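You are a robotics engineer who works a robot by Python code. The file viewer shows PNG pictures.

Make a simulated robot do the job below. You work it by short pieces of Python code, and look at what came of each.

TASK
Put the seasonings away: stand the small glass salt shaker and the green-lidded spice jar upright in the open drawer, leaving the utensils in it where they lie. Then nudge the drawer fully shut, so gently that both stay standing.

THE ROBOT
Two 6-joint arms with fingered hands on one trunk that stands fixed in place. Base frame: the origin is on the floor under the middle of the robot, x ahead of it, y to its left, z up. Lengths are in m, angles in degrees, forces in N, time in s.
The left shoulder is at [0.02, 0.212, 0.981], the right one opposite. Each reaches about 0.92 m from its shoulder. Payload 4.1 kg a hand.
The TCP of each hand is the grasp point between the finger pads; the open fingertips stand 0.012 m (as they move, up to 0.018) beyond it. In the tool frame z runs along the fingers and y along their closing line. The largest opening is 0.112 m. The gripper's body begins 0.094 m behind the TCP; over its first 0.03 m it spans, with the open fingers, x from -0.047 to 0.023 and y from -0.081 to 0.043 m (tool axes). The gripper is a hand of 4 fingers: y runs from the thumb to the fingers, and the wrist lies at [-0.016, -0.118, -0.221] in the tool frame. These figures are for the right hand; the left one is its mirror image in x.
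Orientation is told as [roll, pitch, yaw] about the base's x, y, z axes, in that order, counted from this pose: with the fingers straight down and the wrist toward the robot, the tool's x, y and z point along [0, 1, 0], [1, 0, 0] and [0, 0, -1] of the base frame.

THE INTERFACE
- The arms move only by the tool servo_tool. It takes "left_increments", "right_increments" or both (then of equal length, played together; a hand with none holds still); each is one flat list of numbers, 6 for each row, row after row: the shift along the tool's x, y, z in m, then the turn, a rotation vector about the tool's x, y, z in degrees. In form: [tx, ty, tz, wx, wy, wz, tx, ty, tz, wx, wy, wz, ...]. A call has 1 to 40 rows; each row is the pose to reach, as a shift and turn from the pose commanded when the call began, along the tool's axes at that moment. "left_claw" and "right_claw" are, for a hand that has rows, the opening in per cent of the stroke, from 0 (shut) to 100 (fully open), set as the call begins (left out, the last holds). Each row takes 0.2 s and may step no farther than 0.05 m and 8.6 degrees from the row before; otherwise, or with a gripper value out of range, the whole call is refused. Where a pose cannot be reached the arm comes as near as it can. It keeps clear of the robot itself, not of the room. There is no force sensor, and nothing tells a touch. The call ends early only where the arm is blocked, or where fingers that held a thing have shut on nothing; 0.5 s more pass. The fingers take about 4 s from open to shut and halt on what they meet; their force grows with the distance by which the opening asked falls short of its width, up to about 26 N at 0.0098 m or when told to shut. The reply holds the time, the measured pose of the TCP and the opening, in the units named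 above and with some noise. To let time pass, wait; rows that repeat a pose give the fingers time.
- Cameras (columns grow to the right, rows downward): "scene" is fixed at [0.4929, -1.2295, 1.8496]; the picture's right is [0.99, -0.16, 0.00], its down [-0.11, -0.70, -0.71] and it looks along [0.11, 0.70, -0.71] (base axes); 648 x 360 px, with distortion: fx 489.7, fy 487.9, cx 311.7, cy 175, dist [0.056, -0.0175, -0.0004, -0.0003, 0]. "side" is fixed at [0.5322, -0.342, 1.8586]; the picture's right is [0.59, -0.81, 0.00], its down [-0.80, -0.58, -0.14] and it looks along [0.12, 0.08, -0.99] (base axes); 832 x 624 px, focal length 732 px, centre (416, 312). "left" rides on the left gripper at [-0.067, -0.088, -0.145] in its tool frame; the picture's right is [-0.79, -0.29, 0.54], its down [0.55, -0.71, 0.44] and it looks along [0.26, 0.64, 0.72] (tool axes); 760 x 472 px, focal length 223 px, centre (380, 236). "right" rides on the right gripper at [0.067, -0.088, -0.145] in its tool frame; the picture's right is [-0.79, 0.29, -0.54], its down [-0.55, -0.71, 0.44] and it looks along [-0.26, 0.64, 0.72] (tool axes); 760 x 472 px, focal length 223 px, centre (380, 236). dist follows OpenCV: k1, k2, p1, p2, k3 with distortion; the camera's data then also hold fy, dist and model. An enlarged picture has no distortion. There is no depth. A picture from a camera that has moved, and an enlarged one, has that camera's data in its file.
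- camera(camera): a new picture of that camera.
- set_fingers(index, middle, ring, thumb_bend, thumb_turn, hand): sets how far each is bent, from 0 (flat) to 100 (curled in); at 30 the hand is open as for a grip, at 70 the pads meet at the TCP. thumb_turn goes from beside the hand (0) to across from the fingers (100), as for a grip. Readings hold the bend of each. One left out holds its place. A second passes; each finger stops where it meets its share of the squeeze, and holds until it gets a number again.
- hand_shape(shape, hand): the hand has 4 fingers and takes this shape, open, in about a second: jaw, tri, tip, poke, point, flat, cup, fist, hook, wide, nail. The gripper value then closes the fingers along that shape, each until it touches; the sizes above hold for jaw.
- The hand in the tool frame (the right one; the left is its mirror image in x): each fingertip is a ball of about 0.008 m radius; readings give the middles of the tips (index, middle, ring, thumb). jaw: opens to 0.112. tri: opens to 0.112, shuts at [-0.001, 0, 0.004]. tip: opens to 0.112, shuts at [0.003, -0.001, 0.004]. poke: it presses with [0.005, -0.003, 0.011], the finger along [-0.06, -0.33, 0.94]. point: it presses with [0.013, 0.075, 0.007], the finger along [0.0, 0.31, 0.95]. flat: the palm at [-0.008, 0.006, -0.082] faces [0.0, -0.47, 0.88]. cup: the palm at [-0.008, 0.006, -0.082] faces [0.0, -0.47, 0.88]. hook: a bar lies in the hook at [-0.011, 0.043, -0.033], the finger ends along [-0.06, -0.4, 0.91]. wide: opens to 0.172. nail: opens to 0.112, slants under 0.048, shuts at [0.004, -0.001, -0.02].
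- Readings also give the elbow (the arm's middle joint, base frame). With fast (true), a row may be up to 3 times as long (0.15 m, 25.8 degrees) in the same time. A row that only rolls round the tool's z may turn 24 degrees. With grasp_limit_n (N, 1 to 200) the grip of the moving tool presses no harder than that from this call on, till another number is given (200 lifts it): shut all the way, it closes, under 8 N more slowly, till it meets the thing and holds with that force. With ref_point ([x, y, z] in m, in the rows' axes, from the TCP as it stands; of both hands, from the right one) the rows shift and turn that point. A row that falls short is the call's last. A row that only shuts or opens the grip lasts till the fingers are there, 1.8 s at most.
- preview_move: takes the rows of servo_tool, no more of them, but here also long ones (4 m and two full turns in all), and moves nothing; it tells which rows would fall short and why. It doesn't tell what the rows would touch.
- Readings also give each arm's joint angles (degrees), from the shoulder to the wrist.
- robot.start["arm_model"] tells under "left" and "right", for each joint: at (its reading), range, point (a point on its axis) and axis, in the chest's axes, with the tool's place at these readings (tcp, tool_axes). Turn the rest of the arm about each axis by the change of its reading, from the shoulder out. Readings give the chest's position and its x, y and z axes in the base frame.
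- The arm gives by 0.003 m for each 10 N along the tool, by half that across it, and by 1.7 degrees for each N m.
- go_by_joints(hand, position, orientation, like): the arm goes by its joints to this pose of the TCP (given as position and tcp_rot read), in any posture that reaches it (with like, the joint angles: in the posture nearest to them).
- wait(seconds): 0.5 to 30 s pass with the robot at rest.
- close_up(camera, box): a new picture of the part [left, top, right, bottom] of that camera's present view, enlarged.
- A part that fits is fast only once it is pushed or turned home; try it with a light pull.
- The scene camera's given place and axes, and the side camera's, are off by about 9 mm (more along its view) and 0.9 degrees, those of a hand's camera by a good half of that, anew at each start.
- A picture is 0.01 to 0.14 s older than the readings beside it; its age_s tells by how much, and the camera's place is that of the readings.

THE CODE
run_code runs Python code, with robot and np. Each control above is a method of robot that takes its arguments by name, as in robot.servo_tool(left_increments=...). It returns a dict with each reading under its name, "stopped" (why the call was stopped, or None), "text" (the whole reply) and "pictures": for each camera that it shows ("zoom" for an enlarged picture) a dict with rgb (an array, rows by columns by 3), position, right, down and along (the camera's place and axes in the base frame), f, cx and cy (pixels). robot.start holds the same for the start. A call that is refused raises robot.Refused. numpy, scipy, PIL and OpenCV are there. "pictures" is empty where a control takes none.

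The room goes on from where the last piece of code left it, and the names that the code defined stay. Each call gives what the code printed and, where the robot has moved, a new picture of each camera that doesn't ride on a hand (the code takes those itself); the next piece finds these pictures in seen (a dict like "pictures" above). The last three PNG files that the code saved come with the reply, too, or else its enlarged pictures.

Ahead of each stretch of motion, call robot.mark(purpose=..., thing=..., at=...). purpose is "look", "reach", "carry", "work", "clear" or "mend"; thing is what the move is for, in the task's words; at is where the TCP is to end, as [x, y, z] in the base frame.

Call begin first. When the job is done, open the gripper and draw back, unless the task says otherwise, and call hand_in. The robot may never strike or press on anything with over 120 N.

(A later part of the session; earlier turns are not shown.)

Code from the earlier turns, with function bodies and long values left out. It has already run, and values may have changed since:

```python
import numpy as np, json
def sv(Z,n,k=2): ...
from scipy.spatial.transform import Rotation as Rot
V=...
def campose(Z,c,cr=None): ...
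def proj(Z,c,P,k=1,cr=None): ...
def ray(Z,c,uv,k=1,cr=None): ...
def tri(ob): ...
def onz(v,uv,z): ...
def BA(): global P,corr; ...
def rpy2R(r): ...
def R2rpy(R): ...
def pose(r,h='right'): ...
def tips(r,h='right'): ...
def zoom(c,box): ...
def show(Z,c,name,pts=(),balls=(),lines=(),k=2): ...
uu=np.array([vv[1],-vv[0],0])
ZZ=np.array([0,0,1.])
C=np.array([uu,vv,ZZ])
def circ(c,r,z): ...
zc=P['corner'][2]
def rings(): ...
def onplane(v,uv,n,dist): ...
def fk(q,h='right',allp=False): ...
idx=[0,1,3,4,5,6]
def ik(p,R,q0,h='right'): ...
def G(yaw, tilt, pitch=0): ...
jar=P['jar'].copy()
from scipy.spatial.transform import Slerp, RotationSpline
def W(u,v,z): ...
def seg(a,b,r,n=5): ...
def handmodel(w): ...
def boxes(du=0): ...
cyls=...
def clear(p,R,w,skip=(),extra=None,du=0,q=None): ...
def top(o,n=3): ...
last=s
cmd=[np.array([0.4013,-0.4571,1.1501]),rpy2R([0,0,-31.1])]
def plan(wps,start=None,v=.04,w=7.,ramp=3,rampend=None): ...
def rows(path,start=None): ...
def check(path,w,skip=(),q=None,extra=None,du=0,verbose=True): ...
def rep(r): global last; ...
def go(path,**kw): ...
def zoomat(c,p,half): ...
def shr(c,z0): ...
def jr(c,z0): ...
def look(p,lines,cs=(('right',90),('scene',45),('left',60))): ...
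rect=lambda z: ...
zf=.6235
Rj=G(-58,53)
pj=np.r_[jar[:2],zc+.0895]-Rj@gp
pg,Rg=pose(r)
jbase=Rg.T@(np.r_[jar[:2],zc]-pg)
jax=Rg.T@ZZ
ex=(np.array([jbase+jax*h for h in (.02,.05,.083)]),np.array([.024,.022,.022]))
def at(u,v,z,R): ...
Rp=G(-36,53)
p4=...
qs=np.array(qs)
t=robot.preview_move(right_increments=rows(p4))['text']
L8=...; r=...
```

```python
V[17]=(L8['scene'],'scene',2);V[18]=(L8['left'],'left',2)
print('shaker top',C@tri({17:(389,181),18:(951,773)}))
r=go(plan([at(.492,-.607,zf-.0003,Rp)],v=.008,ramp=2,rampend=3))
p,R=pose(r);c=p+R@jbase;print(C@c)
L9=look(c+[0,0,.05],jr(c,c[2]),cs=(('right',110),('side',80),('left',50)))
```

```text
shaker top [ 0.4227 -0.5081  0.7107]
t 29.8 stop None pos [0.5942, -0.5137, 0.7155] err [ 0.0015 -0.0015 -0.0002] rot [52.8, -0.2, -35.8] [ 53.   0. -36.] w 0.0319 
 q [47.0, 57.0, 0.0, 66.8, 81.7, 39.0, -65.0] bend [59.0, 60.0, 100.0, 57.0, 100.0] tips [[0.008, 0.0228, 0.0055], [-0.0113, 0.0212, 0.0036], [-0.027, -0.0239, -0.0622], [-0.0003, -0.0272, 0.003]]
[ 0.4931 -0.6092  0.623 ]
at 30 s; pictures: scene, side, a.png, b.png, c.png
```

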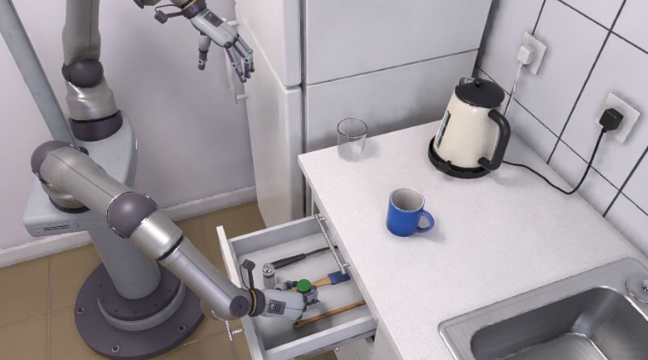

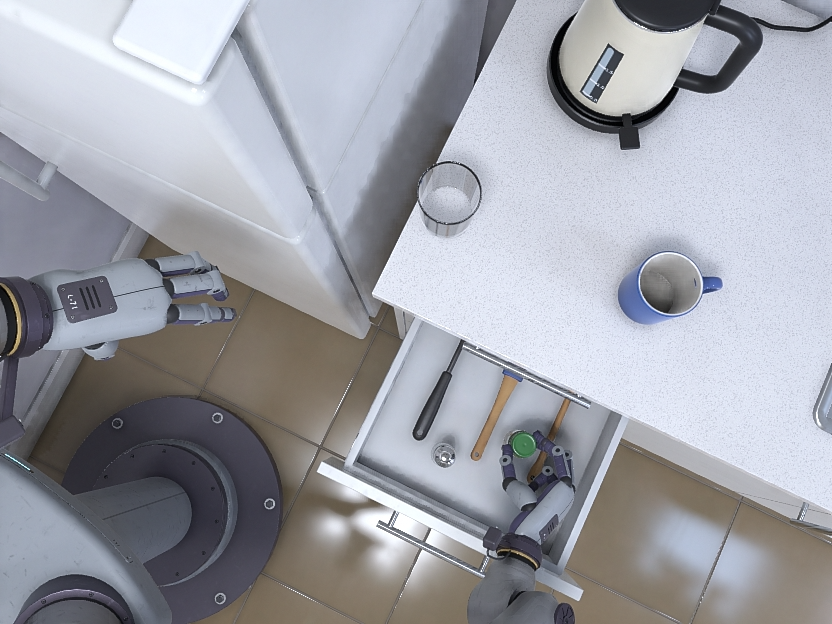

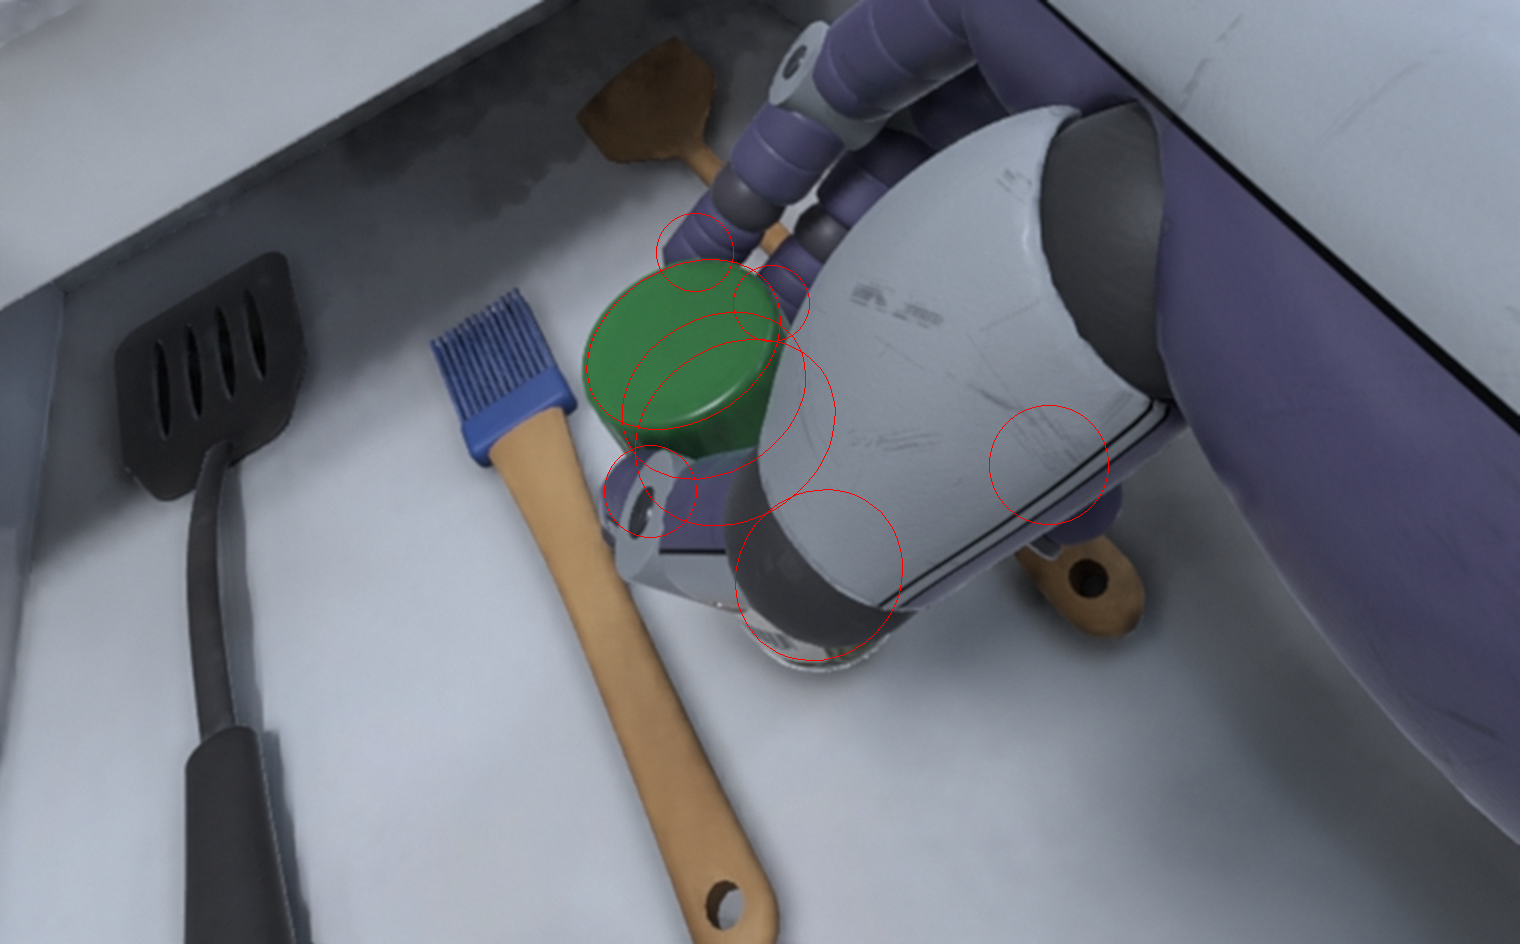

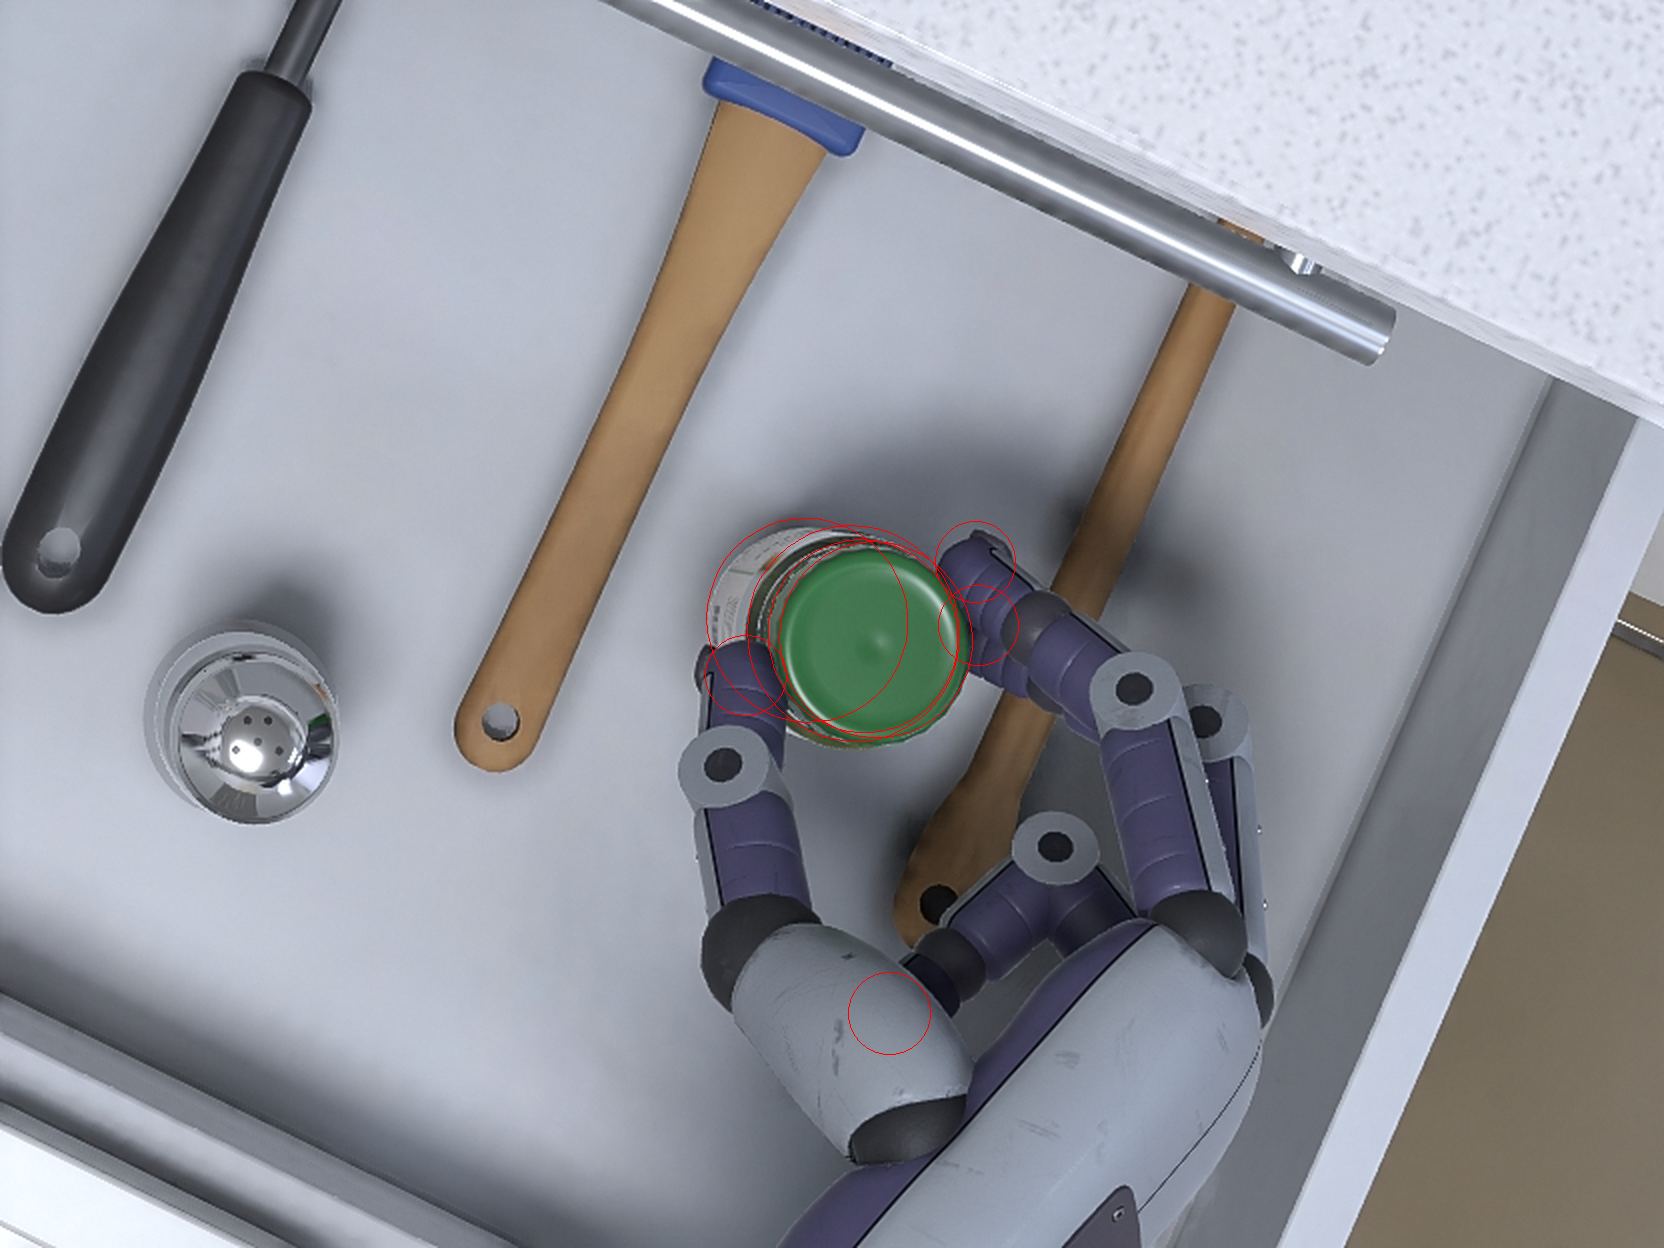

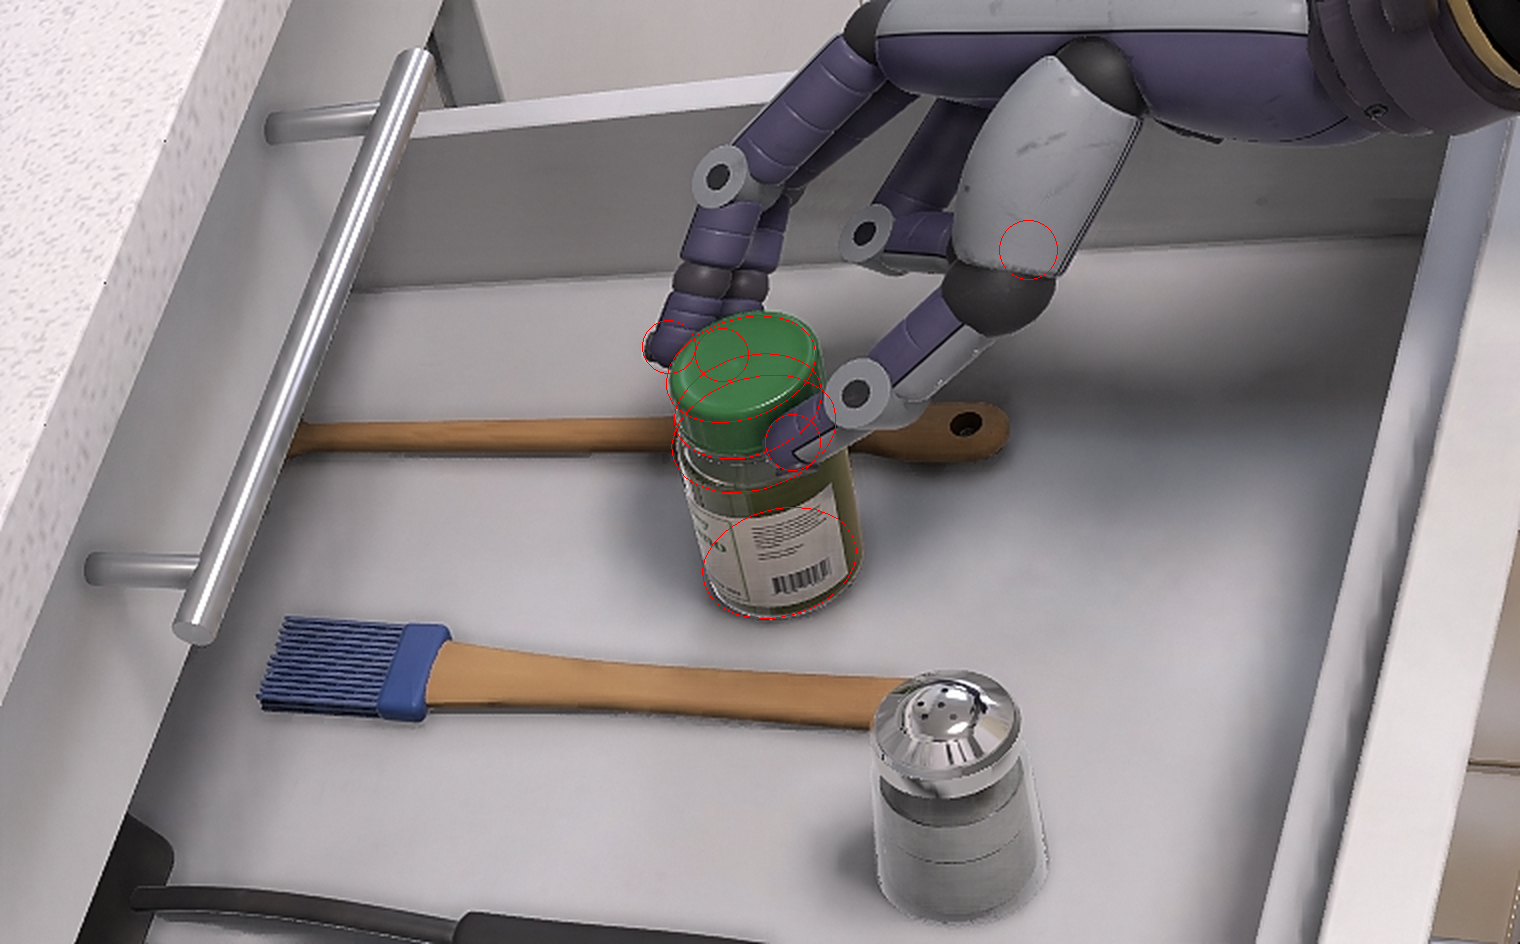

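```python
jar2=c.copy();cyls['jar']=(C@jar2,.0215,zf,zf+.102)
tipm=np.array([0,.043,.004])
for yaw,tilt,pitch in ((10,0,50),(10,0,60),(0,0,55),(-10,0,55),(10,20,55),(-5,20,50),(-20,20,50),(-10,35,45),(10,0,40)):
    # roll about the hand's forward direction, then pitch
    R=G(yaw,tilt,pitch);out=[]
    q=np.array(last['right_joint angles'])
    pa=plan([(W(.44,-.62,.80),Rp),(W(.29,-.56,.79)-R@tipm,R),(W(.29,-.56,.705)-R@tipm,R)])
    m6=99
    for p_,R_ in pa: q,e=ik(p_,R_,q);m6=min(m6,abs(q[5]))
    print(yaw,tilt,pitch,'m6',round(m6),end=' ')
    for u in (.30,.40,.5,.61):
        q,e=ik(W(u,-.56,.705)-R@tipm,R,q)
        if u!=.5: print(np.round(q[idx]),round(e,1),end=' ')
    print()
```

```text
10 0 50 m6 39 [  76.   61.   94.   91.   82. -172.] 1.0 [  65.   63.   90.  101.   77. -172.] 0.5 [  44.   73.   63.  114.   60. -160.] 0.0 
10 0 60 m6 39 [  76.   68.   86.   91.   92. -172.] 1.0 [  65.   70.   82.  102.   87. -172.] 0.5 [  46.   80.   54.  116.   70. -160.] 0.0 
0 0 55 m6 39 [  77.   65.   94.   97.   87. -172.] 3.3 [  65.   67.   90.  108.   82. -172.] 3.0 [  44.   75.   69.  129.   67. -172.] 0.6 
-10 0 55 m6 39 [  77.   65.   98.  103.   87. -172.] 5.6 [  65.   67.   94.  114.   83. -172.] 5.4 [  43.   76.   71.  136.   68. -172.] 3.2 
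10 20 55 m6 39 [  77.   65.   92.   93.   87. -157.] 0.0 [  65.   67.   87.  103.   82. -155.] 0.0 [  45.   77.   59.  116.   65. -141.] 0.0 
-5 20 50 m6 39 [  77.   64.  108.  107.   86. -172.] 0.0 [  64.   65.  103.  119.   83. -170.] 0.0 [  42.   72.   77.  138.   65. -160.] 0.0 
-20 20 50 m6 39 [  77.   66.  113.  118.   91. -172.] 3.1 [  62.   67.  110.  134.   91. -172.] 2.5 [  37.   74.   87.  161.   76. -172.] 0.3 
-10 35 45 m6 39 [  77.   62.  111.  109.   83. -158.] 0.0 [  64.   63.  107.  122.   80. -156.] 0.0 [  42.   71.   80.  141.   62. -147.] 0.0 
10 0 40 m6 39 [  74.   54.  100.   92.   71. -172.] 0.6 [  63.   56.   96.  102.   66. -172.] 0.1 [  42.   66.   67.  110.   48. -156.] 0.0
at 30 s; pictures: none, as the robot has not moved
```

```python
Rq=G(8,20,52);print(C@Rq)
tipm=np.array([0,.055,.004])
def tp(u,v,z,R=None):
    R=Rq if R is None else R
    return (W(u,v,z)-R@tipm,R)
def mix(a,b,t): return Slerp([0,1],Rot.from_matrix([a,b]))(t).as_matrix()
p5=plan([(cmd[0]-.03*Rp[:,2]+[0,0,.025],Rp),(W(.38,-.61,.795),mix(Rp,Rq,.3)),(W(.26,-.575,.765),mix(Rp,Rq,.75)),tp(.275,-.56,.725),tp(.295,-.56,.710)],v=.036,w=6.5)
q=check(p5,.085)
p6=plan([tp(.609,-.56,.71)],start=p5[-1],v=.05)
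print(robot.preview_move(right_increments=rows(p5+p6))['text'])
q=check(p6,.095,('jar','shaker','front','fw','lw','rw','floor','handle'),q=q)
print(top(clear(*tp(.311,-.56,.71),.095)))
```

```text
[[ 0.0372  0.6045  0.7957]
 [ 0.939  -0.2937  0.1792]
 [ 0.342   0.7405 -0.5785]]
[ 0.491 -0.613  0.723] [ 47.  56.   0.  67.  81.  39. -64.] 0.0 [('jar', 0.016), ('front', 0.032)]
[ 0.486 -0.62   0.739] [ 47.  54.   0.  68.  79.  40. -61.] 0.0 [('jar', 0.017), ('rw', 0.047)]
[ 0.47  -0.626  0.763] [ 48.  50.   0.  70.  78.  41. -60.] 0.0 [('jar', 0.032), ('thandle', 0.059)]
[ 0.442 -0.622  0.78 ] [ 51.  46.   0.  77.  83.  43. -71.] 0.0 [('jar', 0.045), ('front', 0.067)]
[ 0.411 -0.616  0.791] [ 55.  43.   0.  84.  89.  47. -84.] 0.0 [('front', 0.052), ('jar', 0.064)]
[ 0.38  -0.61   0.795] [ 59.  41.   0.  91.  93.  52. -97.] 0.0 [('front', 0.036), ('fw', 0.065)]
[ 0.347 -0.603  0.793] [  63.   40.    0.   96.   95.   58. -108.] 0.0 [('front', 0.028), ('fw', 0.061)]
[ 0.315 -0.595  0.787] [  68.   41.    0.   99.   96.   64. -118.] 0.0 [('front', 0.033), ('fw', 0.067)]
[ 0.285 -0.587  0.779] [  72.   43.    0.  102.   95.   70. -127.] 0.0 [('front', 0.052), ('handle', 0.069)]
[ 0.262 -0.576  0.767] [  76.   45.    0.  103.   94.   76. -137.] 0.0 [('front', 0.048), ('handle', 0.063)]
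[ 0.25  -0.564  0.746] [  78.   50.    0.  103.   93.   80. -146.] 0.0 [('front', 0.04), ('handle', 0.052)]
[ 0.242 -0.551  0.716] [  80.   56.    0.  101.   92.   84. -155.] 0.0 [('front', 0.033), ('handle', 0.046)]
[ 0.239 -0.545  0.687] [  80.   61.    0.   98.   91.   86. -159.] 0.0 [('front', 0.034), ('handle', 0.037)]
[ 0.252 -0.545  0.675] [  79.   63.    0.   96.   92.   85. -159.] 0.0 [('front', 0.021), ('handle', 0.025)]
[ 0.259 -0.545  0.672] [  78.   64.    0.   95.   93.   85. -159.] 0.0 [('front', 0.014), ('handle', 0.019)]
worst [('front', 0.014), ('jar', 0.016), ('handle', 0.019), ('fw', 0.032)]
every row is in reach
right fingertips at the last pose, as now bent (base frame): [[0.679, -0.429, 0.688], [0.68, -0.447, 0.681], [0.602, -0.474, 0.68], [0.646, -0.428, 0.649]]
[ 0.27  -0.545  0.672] [  77.   64.    0.   95.   94.   84. -159.] 0.0 [('thandle', 0.269), ('cab', 0.299)]
[ 0.298 -0.545  0.672] [  73.   64.    0.   94.   97.   83. -159.] 0.0 [('thandle', 0.243), ('cab', 0.271)]
[ 0.342 -0.545  0.672] [  68.   65.    0.   92.  102.   81. -158.] 0.0 [('thandle', 0.202), ('cab', 0.227)]
[ 0.391 -0.545  0.672] [  63.   66.    0.   89.  106.   79. -156.] 0.0 [('thandle', 0.159), ('cab', 0.179)]
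[ 0.44  -0.545  0.672] [  58.   68.    0.   84.  111.   75. -154.] 0.0 [('thandle', 0.12), ('cab', 0.13)]
[ 0.489 -0.545  0.672] [  53.   70.    0.   78.  114.   72. -151.] 0.0 [('thandle', 0.082), ('cab', 0.083)]
[ 0.533 -0.545  0.672] [  49.   72.    0.   72.  116.   68. -148.] 0.0 [('cab', 0.043), ('thandle', 0.053)]
[ 0.561 -0.545  0.672] [  46.   74.    0.   66.  117.   65. -145.] 0.0 [('cab', 0.022), ('thandle', 0.046)]
[ 0.573 -0.545  0.672] [  45.   75.    0.   64.  117.   63. -144.] 0.0 [('cab', 0.014), ('thandle', 0.045)]
worst [('cab', 0.014), ('thandle', 0.045), ('counter', 0.129), ('mug', 0.2)]
[('front', -0.005), ('handle', 0.01), ('fw', 0.013)]
at 30 s; pictures: scene, side
```

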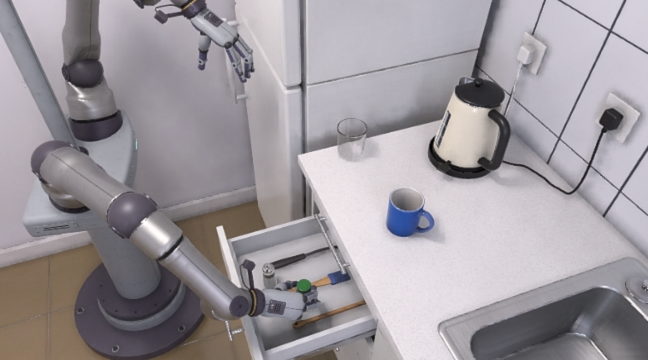

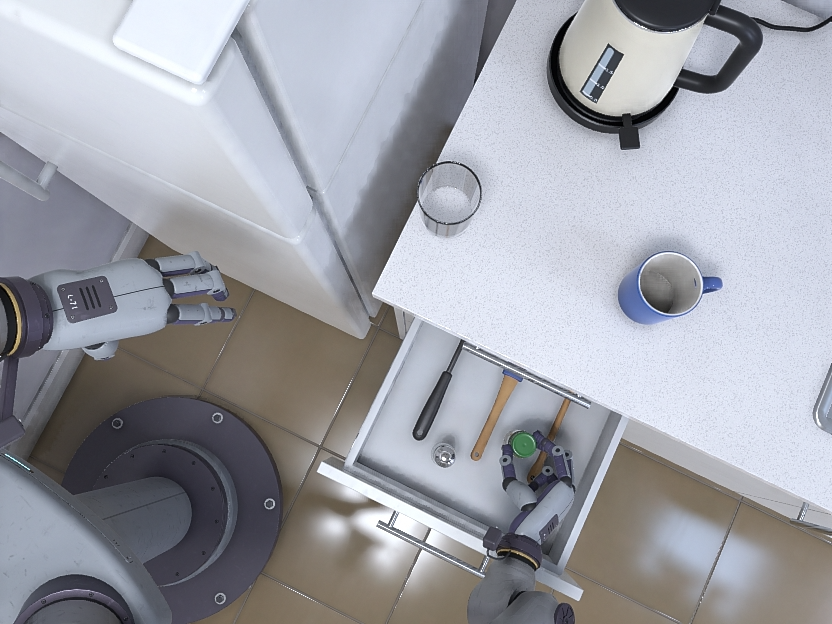

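```python
robot.mark(purpose='clear',thing='green-lidded spice jar',at=[float(x) for x in cmd[0]])
r=go([tuple(cmd)],right_claw=62)
if r['right_gripper_width']>.062:
    p5=plan([(cmd[0]-.03*Rp[:,2]+[0,0,.025],Rp),(W(.38,-.61,.802),mix(Rp,Rq,.3)),(W(.26,-.575,.77),mix(Rp,Rq,.75)),tp(.277,-.56,.728),tp(.295,-.56,.710)],v=.036,w=6.5)
    robot.mark(purpose='reach',thing='drawer',at=[float(x) for x in p5[-1][0]])
    r=go(p5,right_claw=85,grasp_limit_n=200)
    print(tips(r)@C.T)
    L10=look(W(.38,-.56,.69),jr(jar2,zf),cs=(('right',170),('scene',65),('left',80)))
```

```text
t 31.5 stop None pos [0.5941, -0.5137, 0.716] err [ 0.0014 -0.0015  0.0003] rot [52.8, -0.2, -35.8] [ 53.   0. -36.] w 0.0701 
 q [47.0, 56.9, 0.0, 66.8, 81.7, 38.9, -65.0] bend [45.0, 45.0, 94.0, 45.0, 99.0] tips [[0.0098, 0.0425, 0.0052], [-0.011, 0.0434, 0.0045], [-0.0265, -0.0217, -0.0459], [-0.0005, -0.0439, 0.0036]]
t 35.0 stop None pos [0.3493, -0.4901, 0.6719] err [-0.0022 -0.0004  0.0003] rot [30.7, -47.7, -15.8] [ 30.6 -47.8 -15.6] w 0.0961 
 q [78.2, 63.9, 0.0, 95.3, 92.8, 85.0, -159.0] bend [36.0, 36.0, 94.0, 36.0, 98.0] tips [[0.0105, 0.0551, 0.0045], [-0.0114, 0.0556, 0.0055], [-0.0265, -0.0217, -0.0459], [0.0001, -0.0572, 0.0031]]
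[[ 0.2936 -0.5502  0.7137]
 [ 0.2939 -0.5707  0.7059]
 [ 0.2057 -0.5712  0.6733]
 [ 0.2242 -0.527   0.6278]]
at 35 s; pictures: scene, side, a.png, b.png, c.png
```

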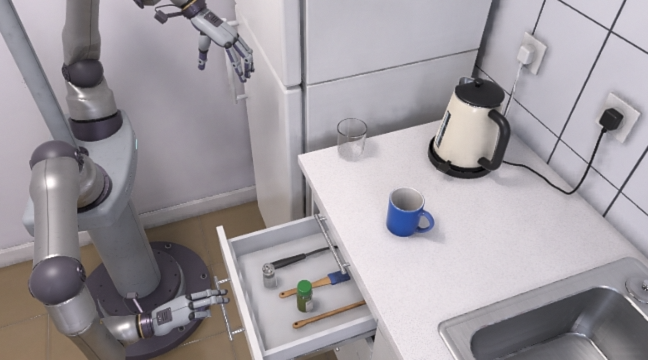

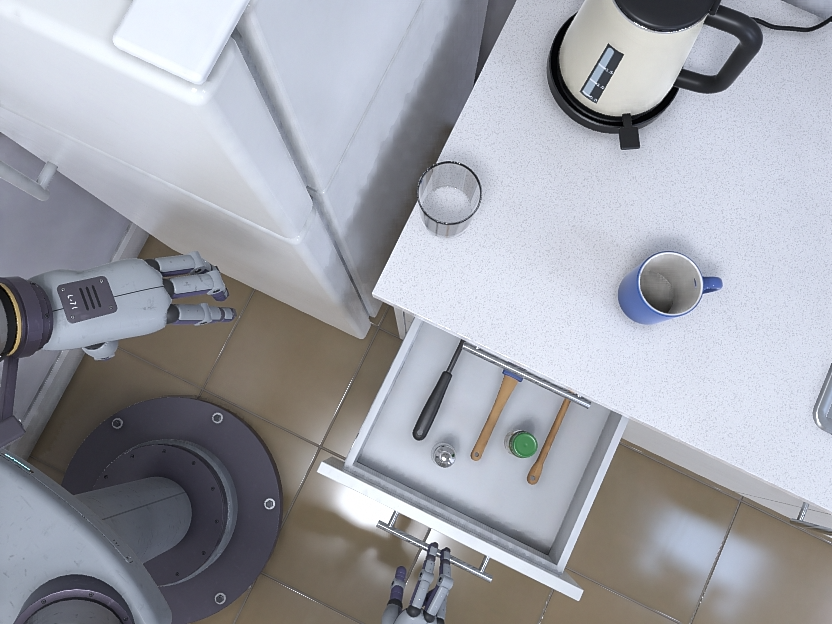

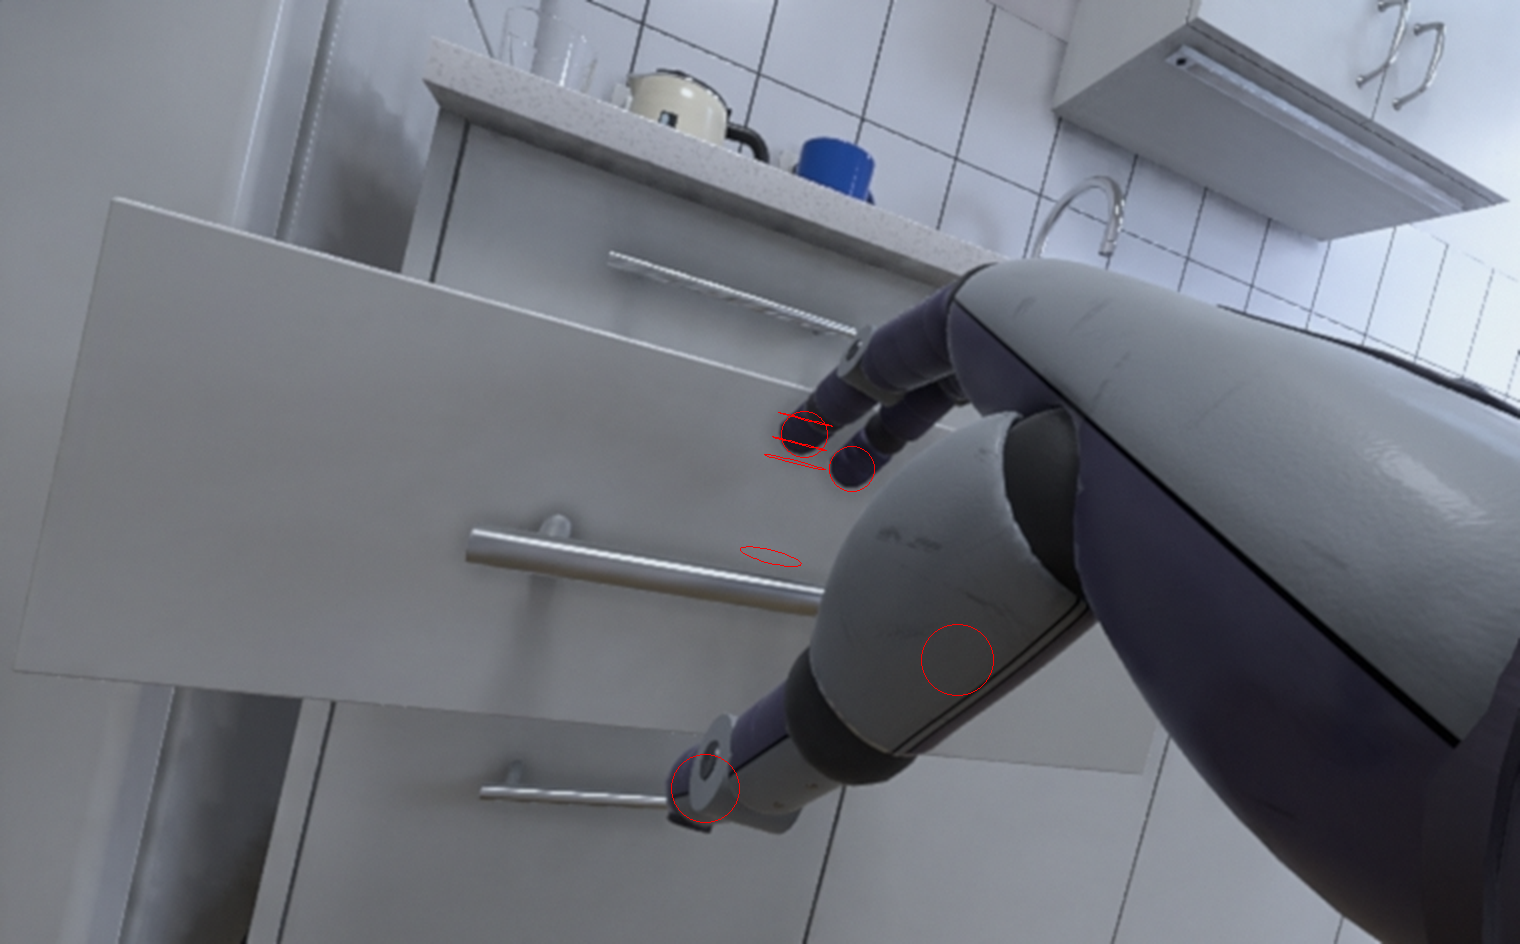

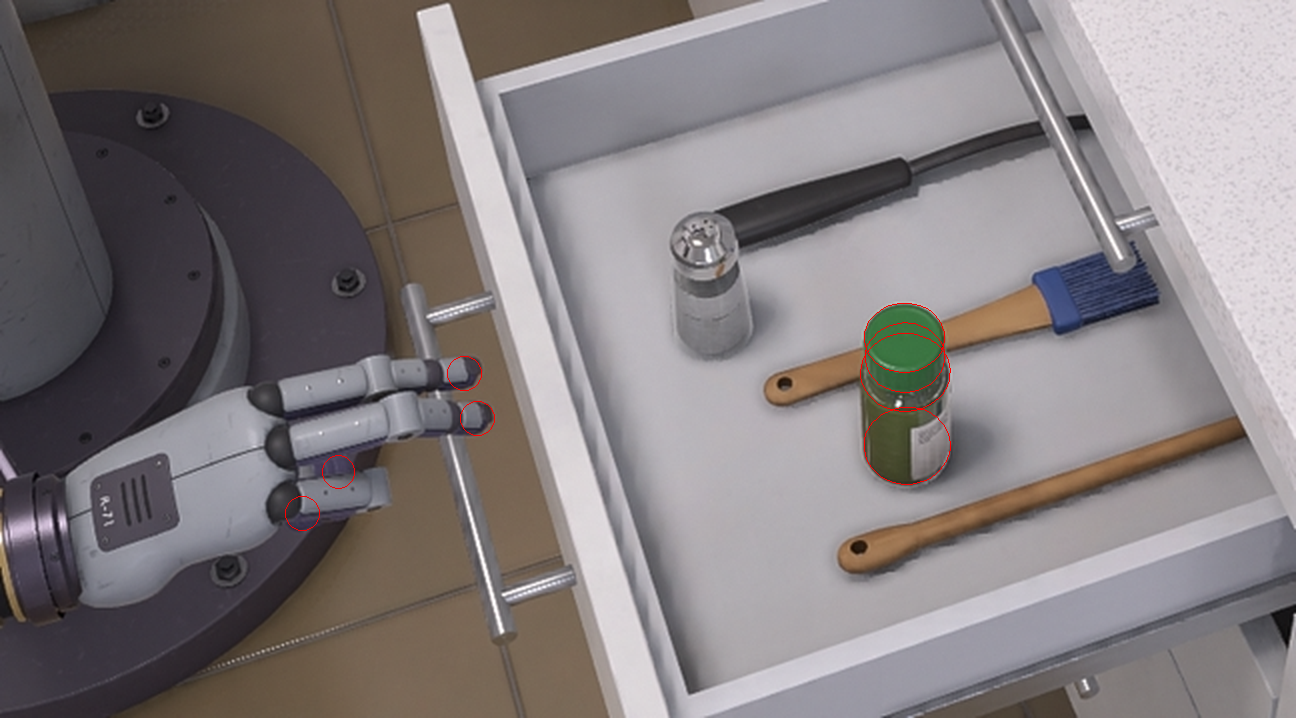

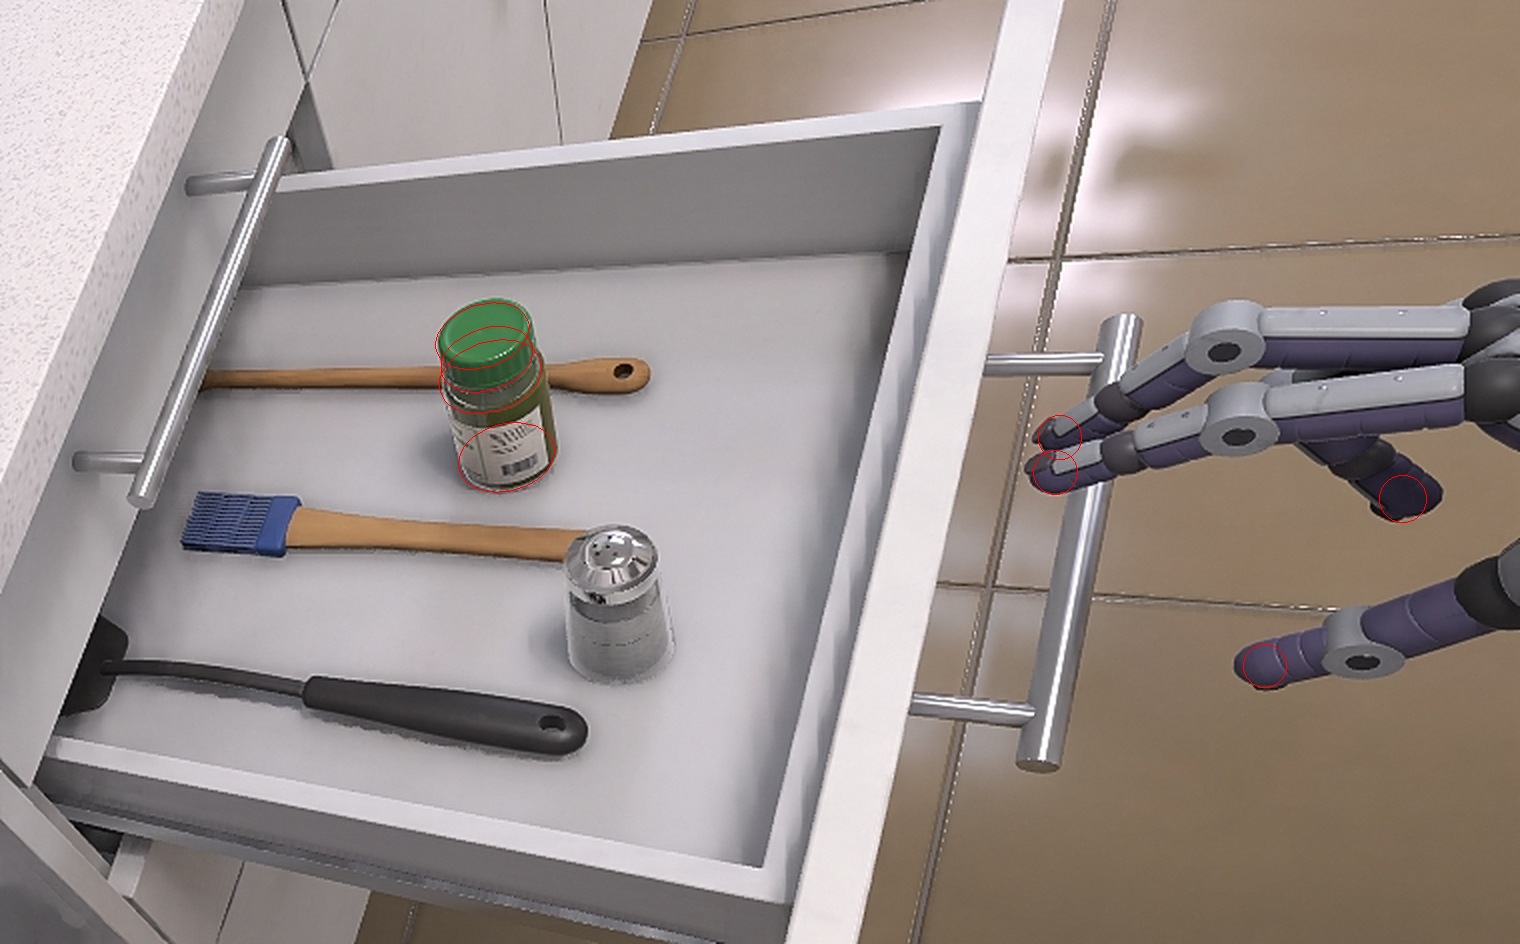

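```python
robot.mark(purpose='work',thing='drawer',at=[float(x) for x in tp(.61,-.56,.71)[0]])
p6=plan([tp(.486,-.56,.71)],v=.008,ramp=10,rampend=4);print(len(p6))
r=go(p6)
print(tips(r)@C.T)
du=(tips(r)@C.T)[:2,0].mean()+.008-.3194;print(du)
fr=lambda du:[[W(.3194+du,-.341,.7313),W(.3194+du,-.776,.7313),W(.336+du,-.776,.7313),W(.336+du,-.341,.7313),W(.3194+du,-.341,.7313)]]
L11=look(W(.56,-.56,.69),jr(jar2+uu*du,zf)+fr(du),cs=(('side',150),('scene',65),('left',85)))
```

```text
31
t 41.4 stop None pos [0.5391, -0.4559, 0.6699] err [-0.0003 -0.0002 -0.0017] rot [30.8, -47.8, -15.9] [ 30.6 -47.8 -15.6] w 0.0959 
 q [56.8, 68.2, 0.0, 83.3, 111.3, 74.8, -153.3] bend [36.0, 36.0, 94.0, 36.0, 98.0] tips [[0.011, 0.0547, 0.0033], [-0.0114, 0.0556, 0.0055], [-0.0265, -0.0217, -0.0459], [0.0001, -0.0572, 0.0031]]
[[ 0.4852 -0.55    0.7123]
 [ 0.4867 -0.5709  0.704 ]
 [ 0.3985 -0.5714  0.6712]
 [ 0.4172 -0.5271  0.6258]]
0.17453484343434372
at 41 s; pictures: scene, side, a.png, b.png, c.png
```

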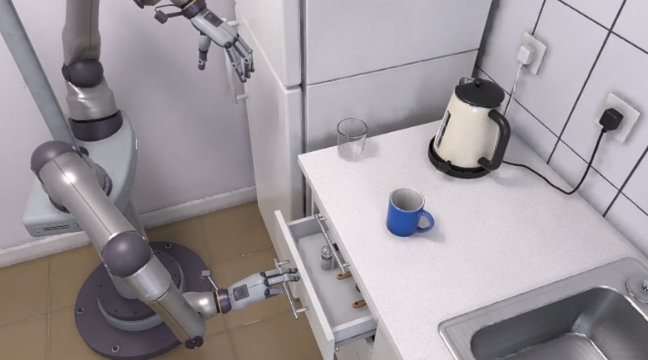

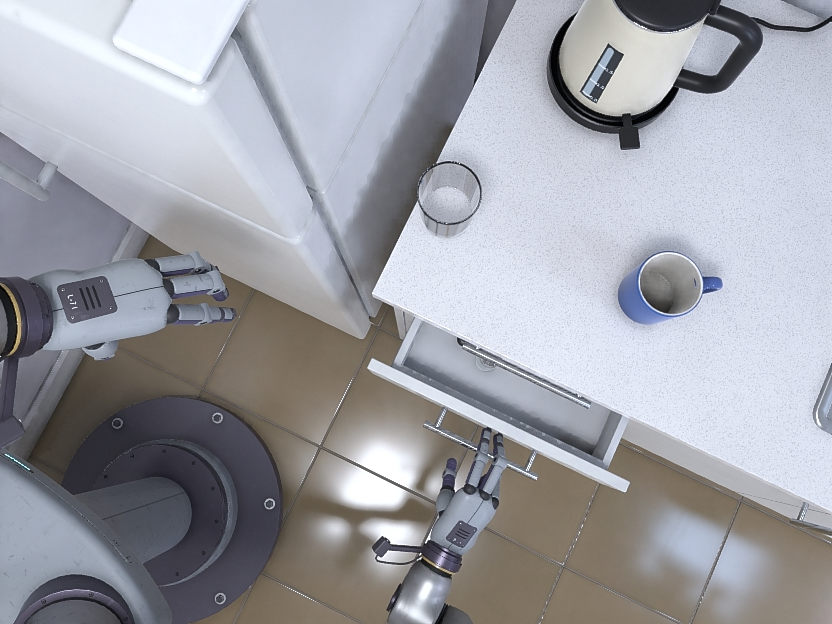

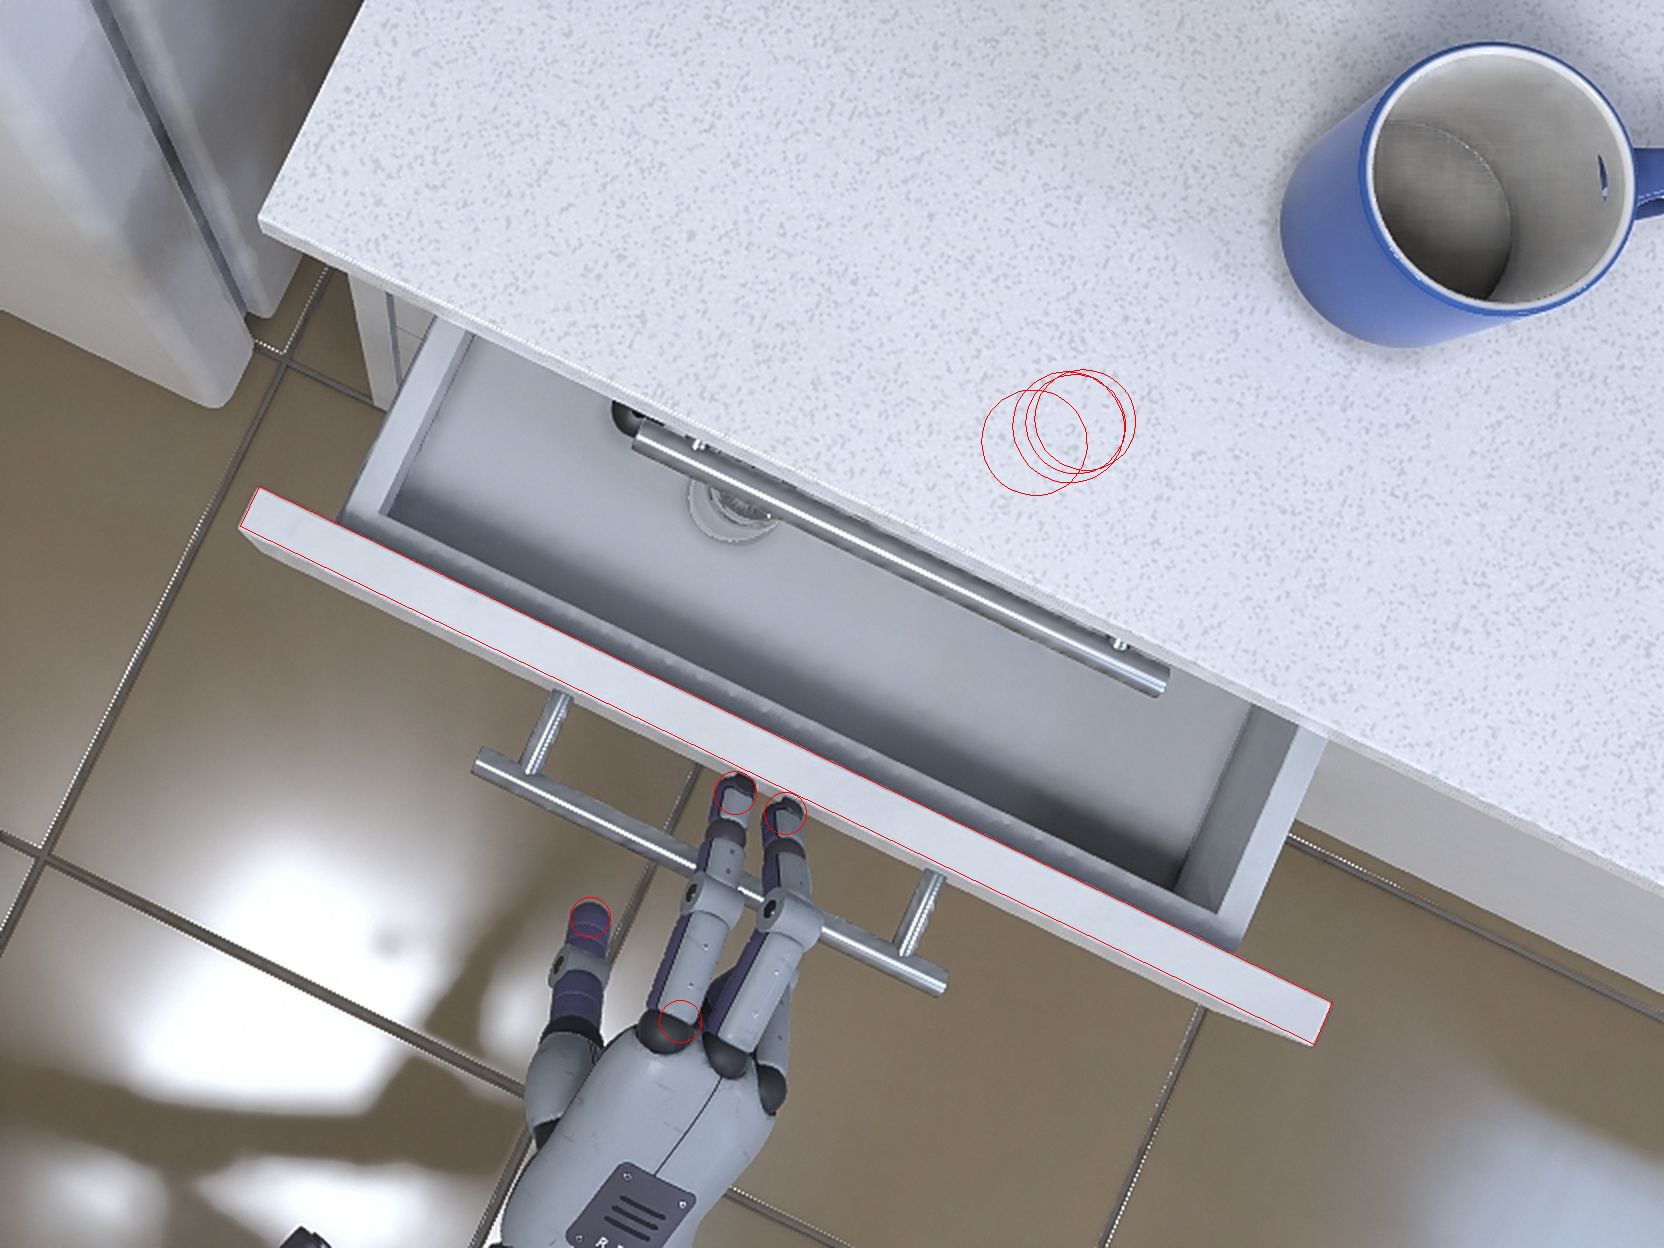

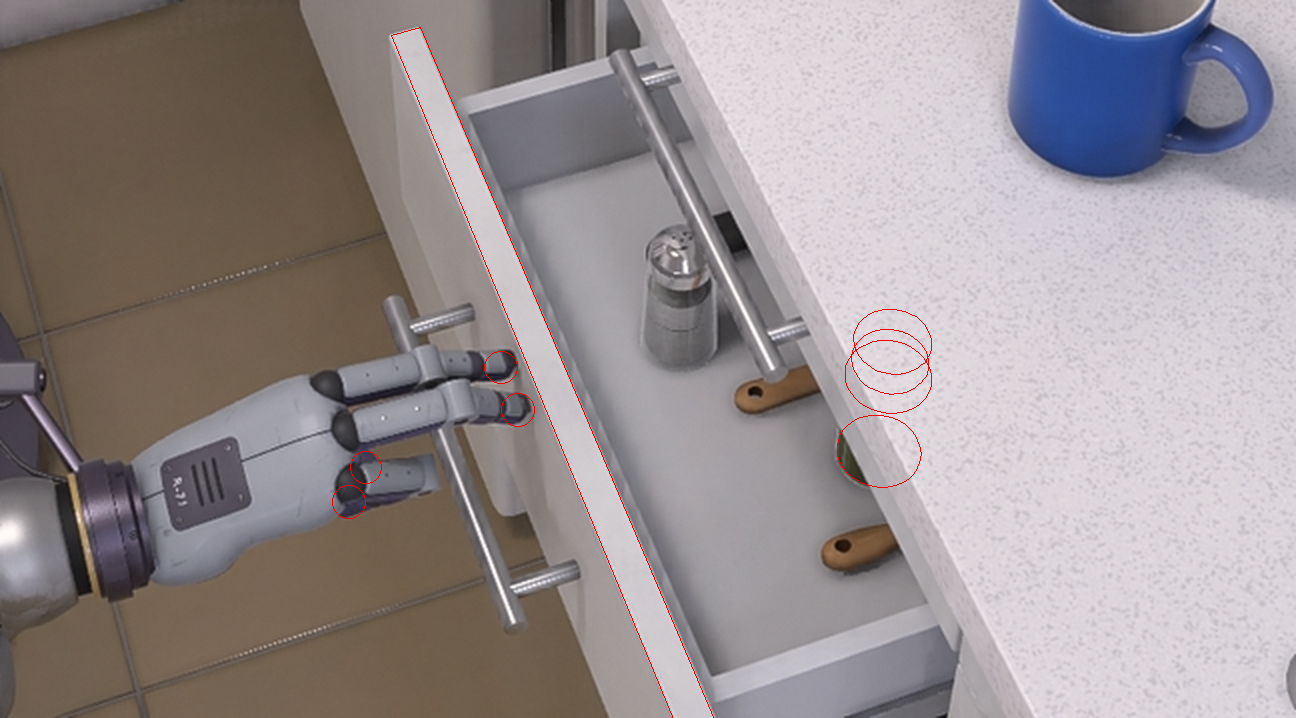

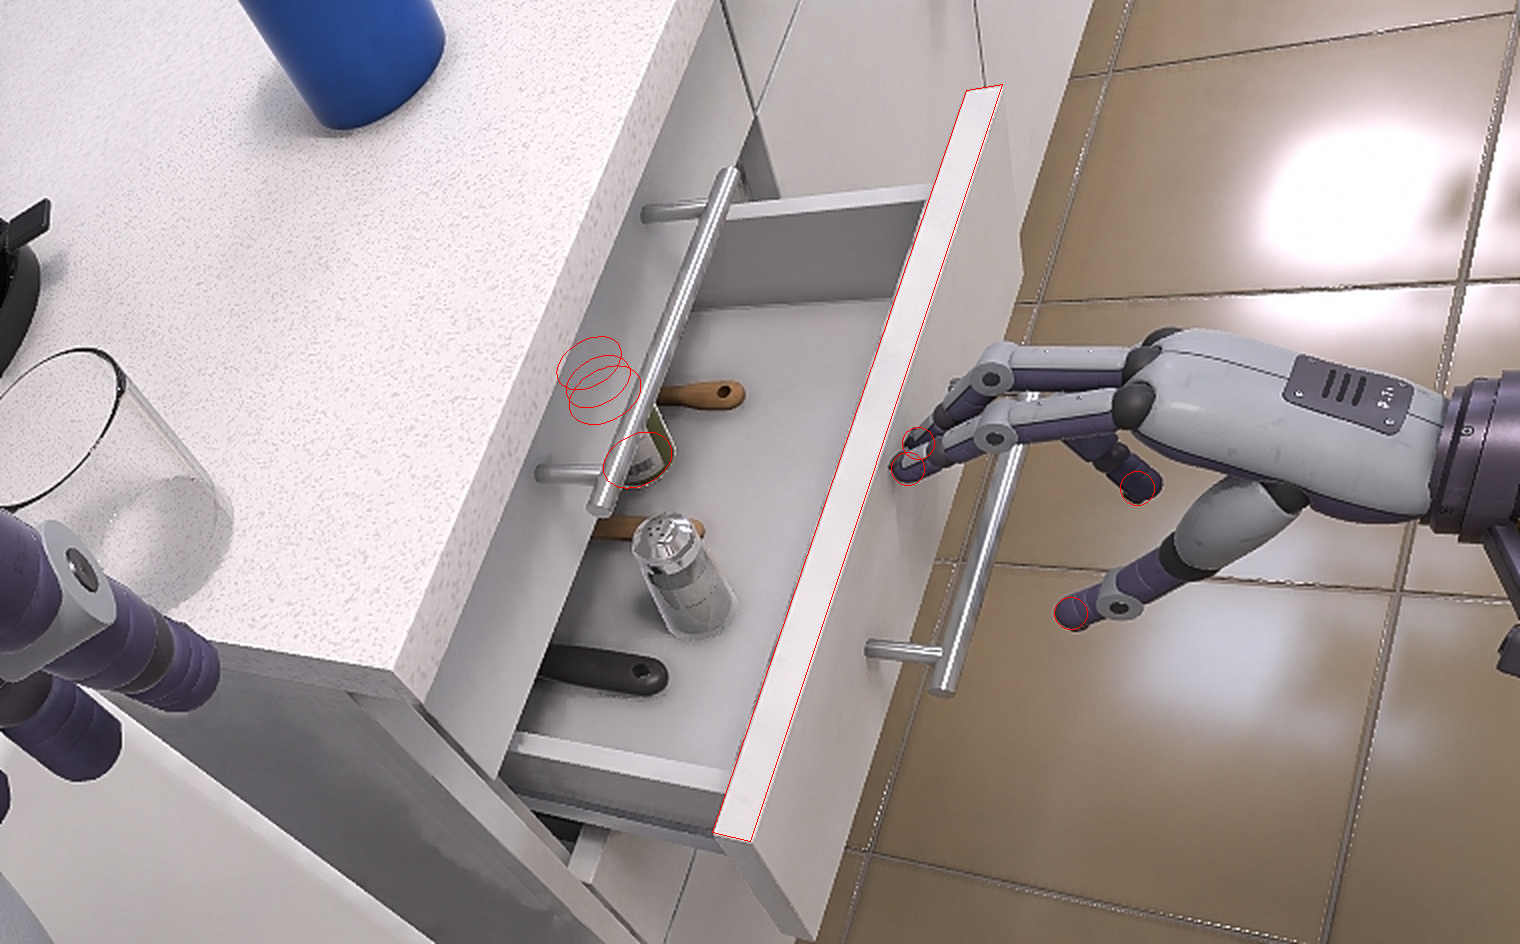

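```python
p7=plan([tp(.6125,-.56,.71)],v=.008,ramp=4,rampend=12);print(len(p7))
r=go(p7)
print(tips(r)@C.T)
du=(tips(r)@C.T)[:2,0].mean()+.008-.3194;print(du)
Za=zoomat('left',W(.62,-.36,.68),40);show(Za,'left','a.png')
Zb=zoomat('left',W(.62,-.68,.70),45);show(Zb,'left','b.png')
Zc=robot.camera(camera='right')['pictures']['right'];show(Zc,'right','c.png')
```

```text
24
t 46.5 stop None pos [0.6632, -0.4339, 0.6717] err [-0.0007 -0.0008  0.0001] rot [31.0, -47.9, -16.1] [ 30.6 -47.8 -15.6] w 0.0946 
 q [45.1, 74.9, 0.0, 63.5, 117.6, 63.3, -143.6] bend [36.0, 36.0, 94.0, 36.0, 98.0] tips [[0.011, 0.0547, 0.0033], [-0.0114, 0.0556, 0.0055], [-0.0265, -0.0217, -0.0459], [0.0001, -0.0572, 0.0031]]
[[ 0.6111 -0.5506  0.7142]
 [ 0.6126 -0.5714  0.7059]
 [ 0.5245 -0.5718  0.6728]
 [ 0.5433 -0.5275  0.6275]]
0.3004550413424726
at 47 s; pictures: scene, side, a.png, b.png, c.png
```

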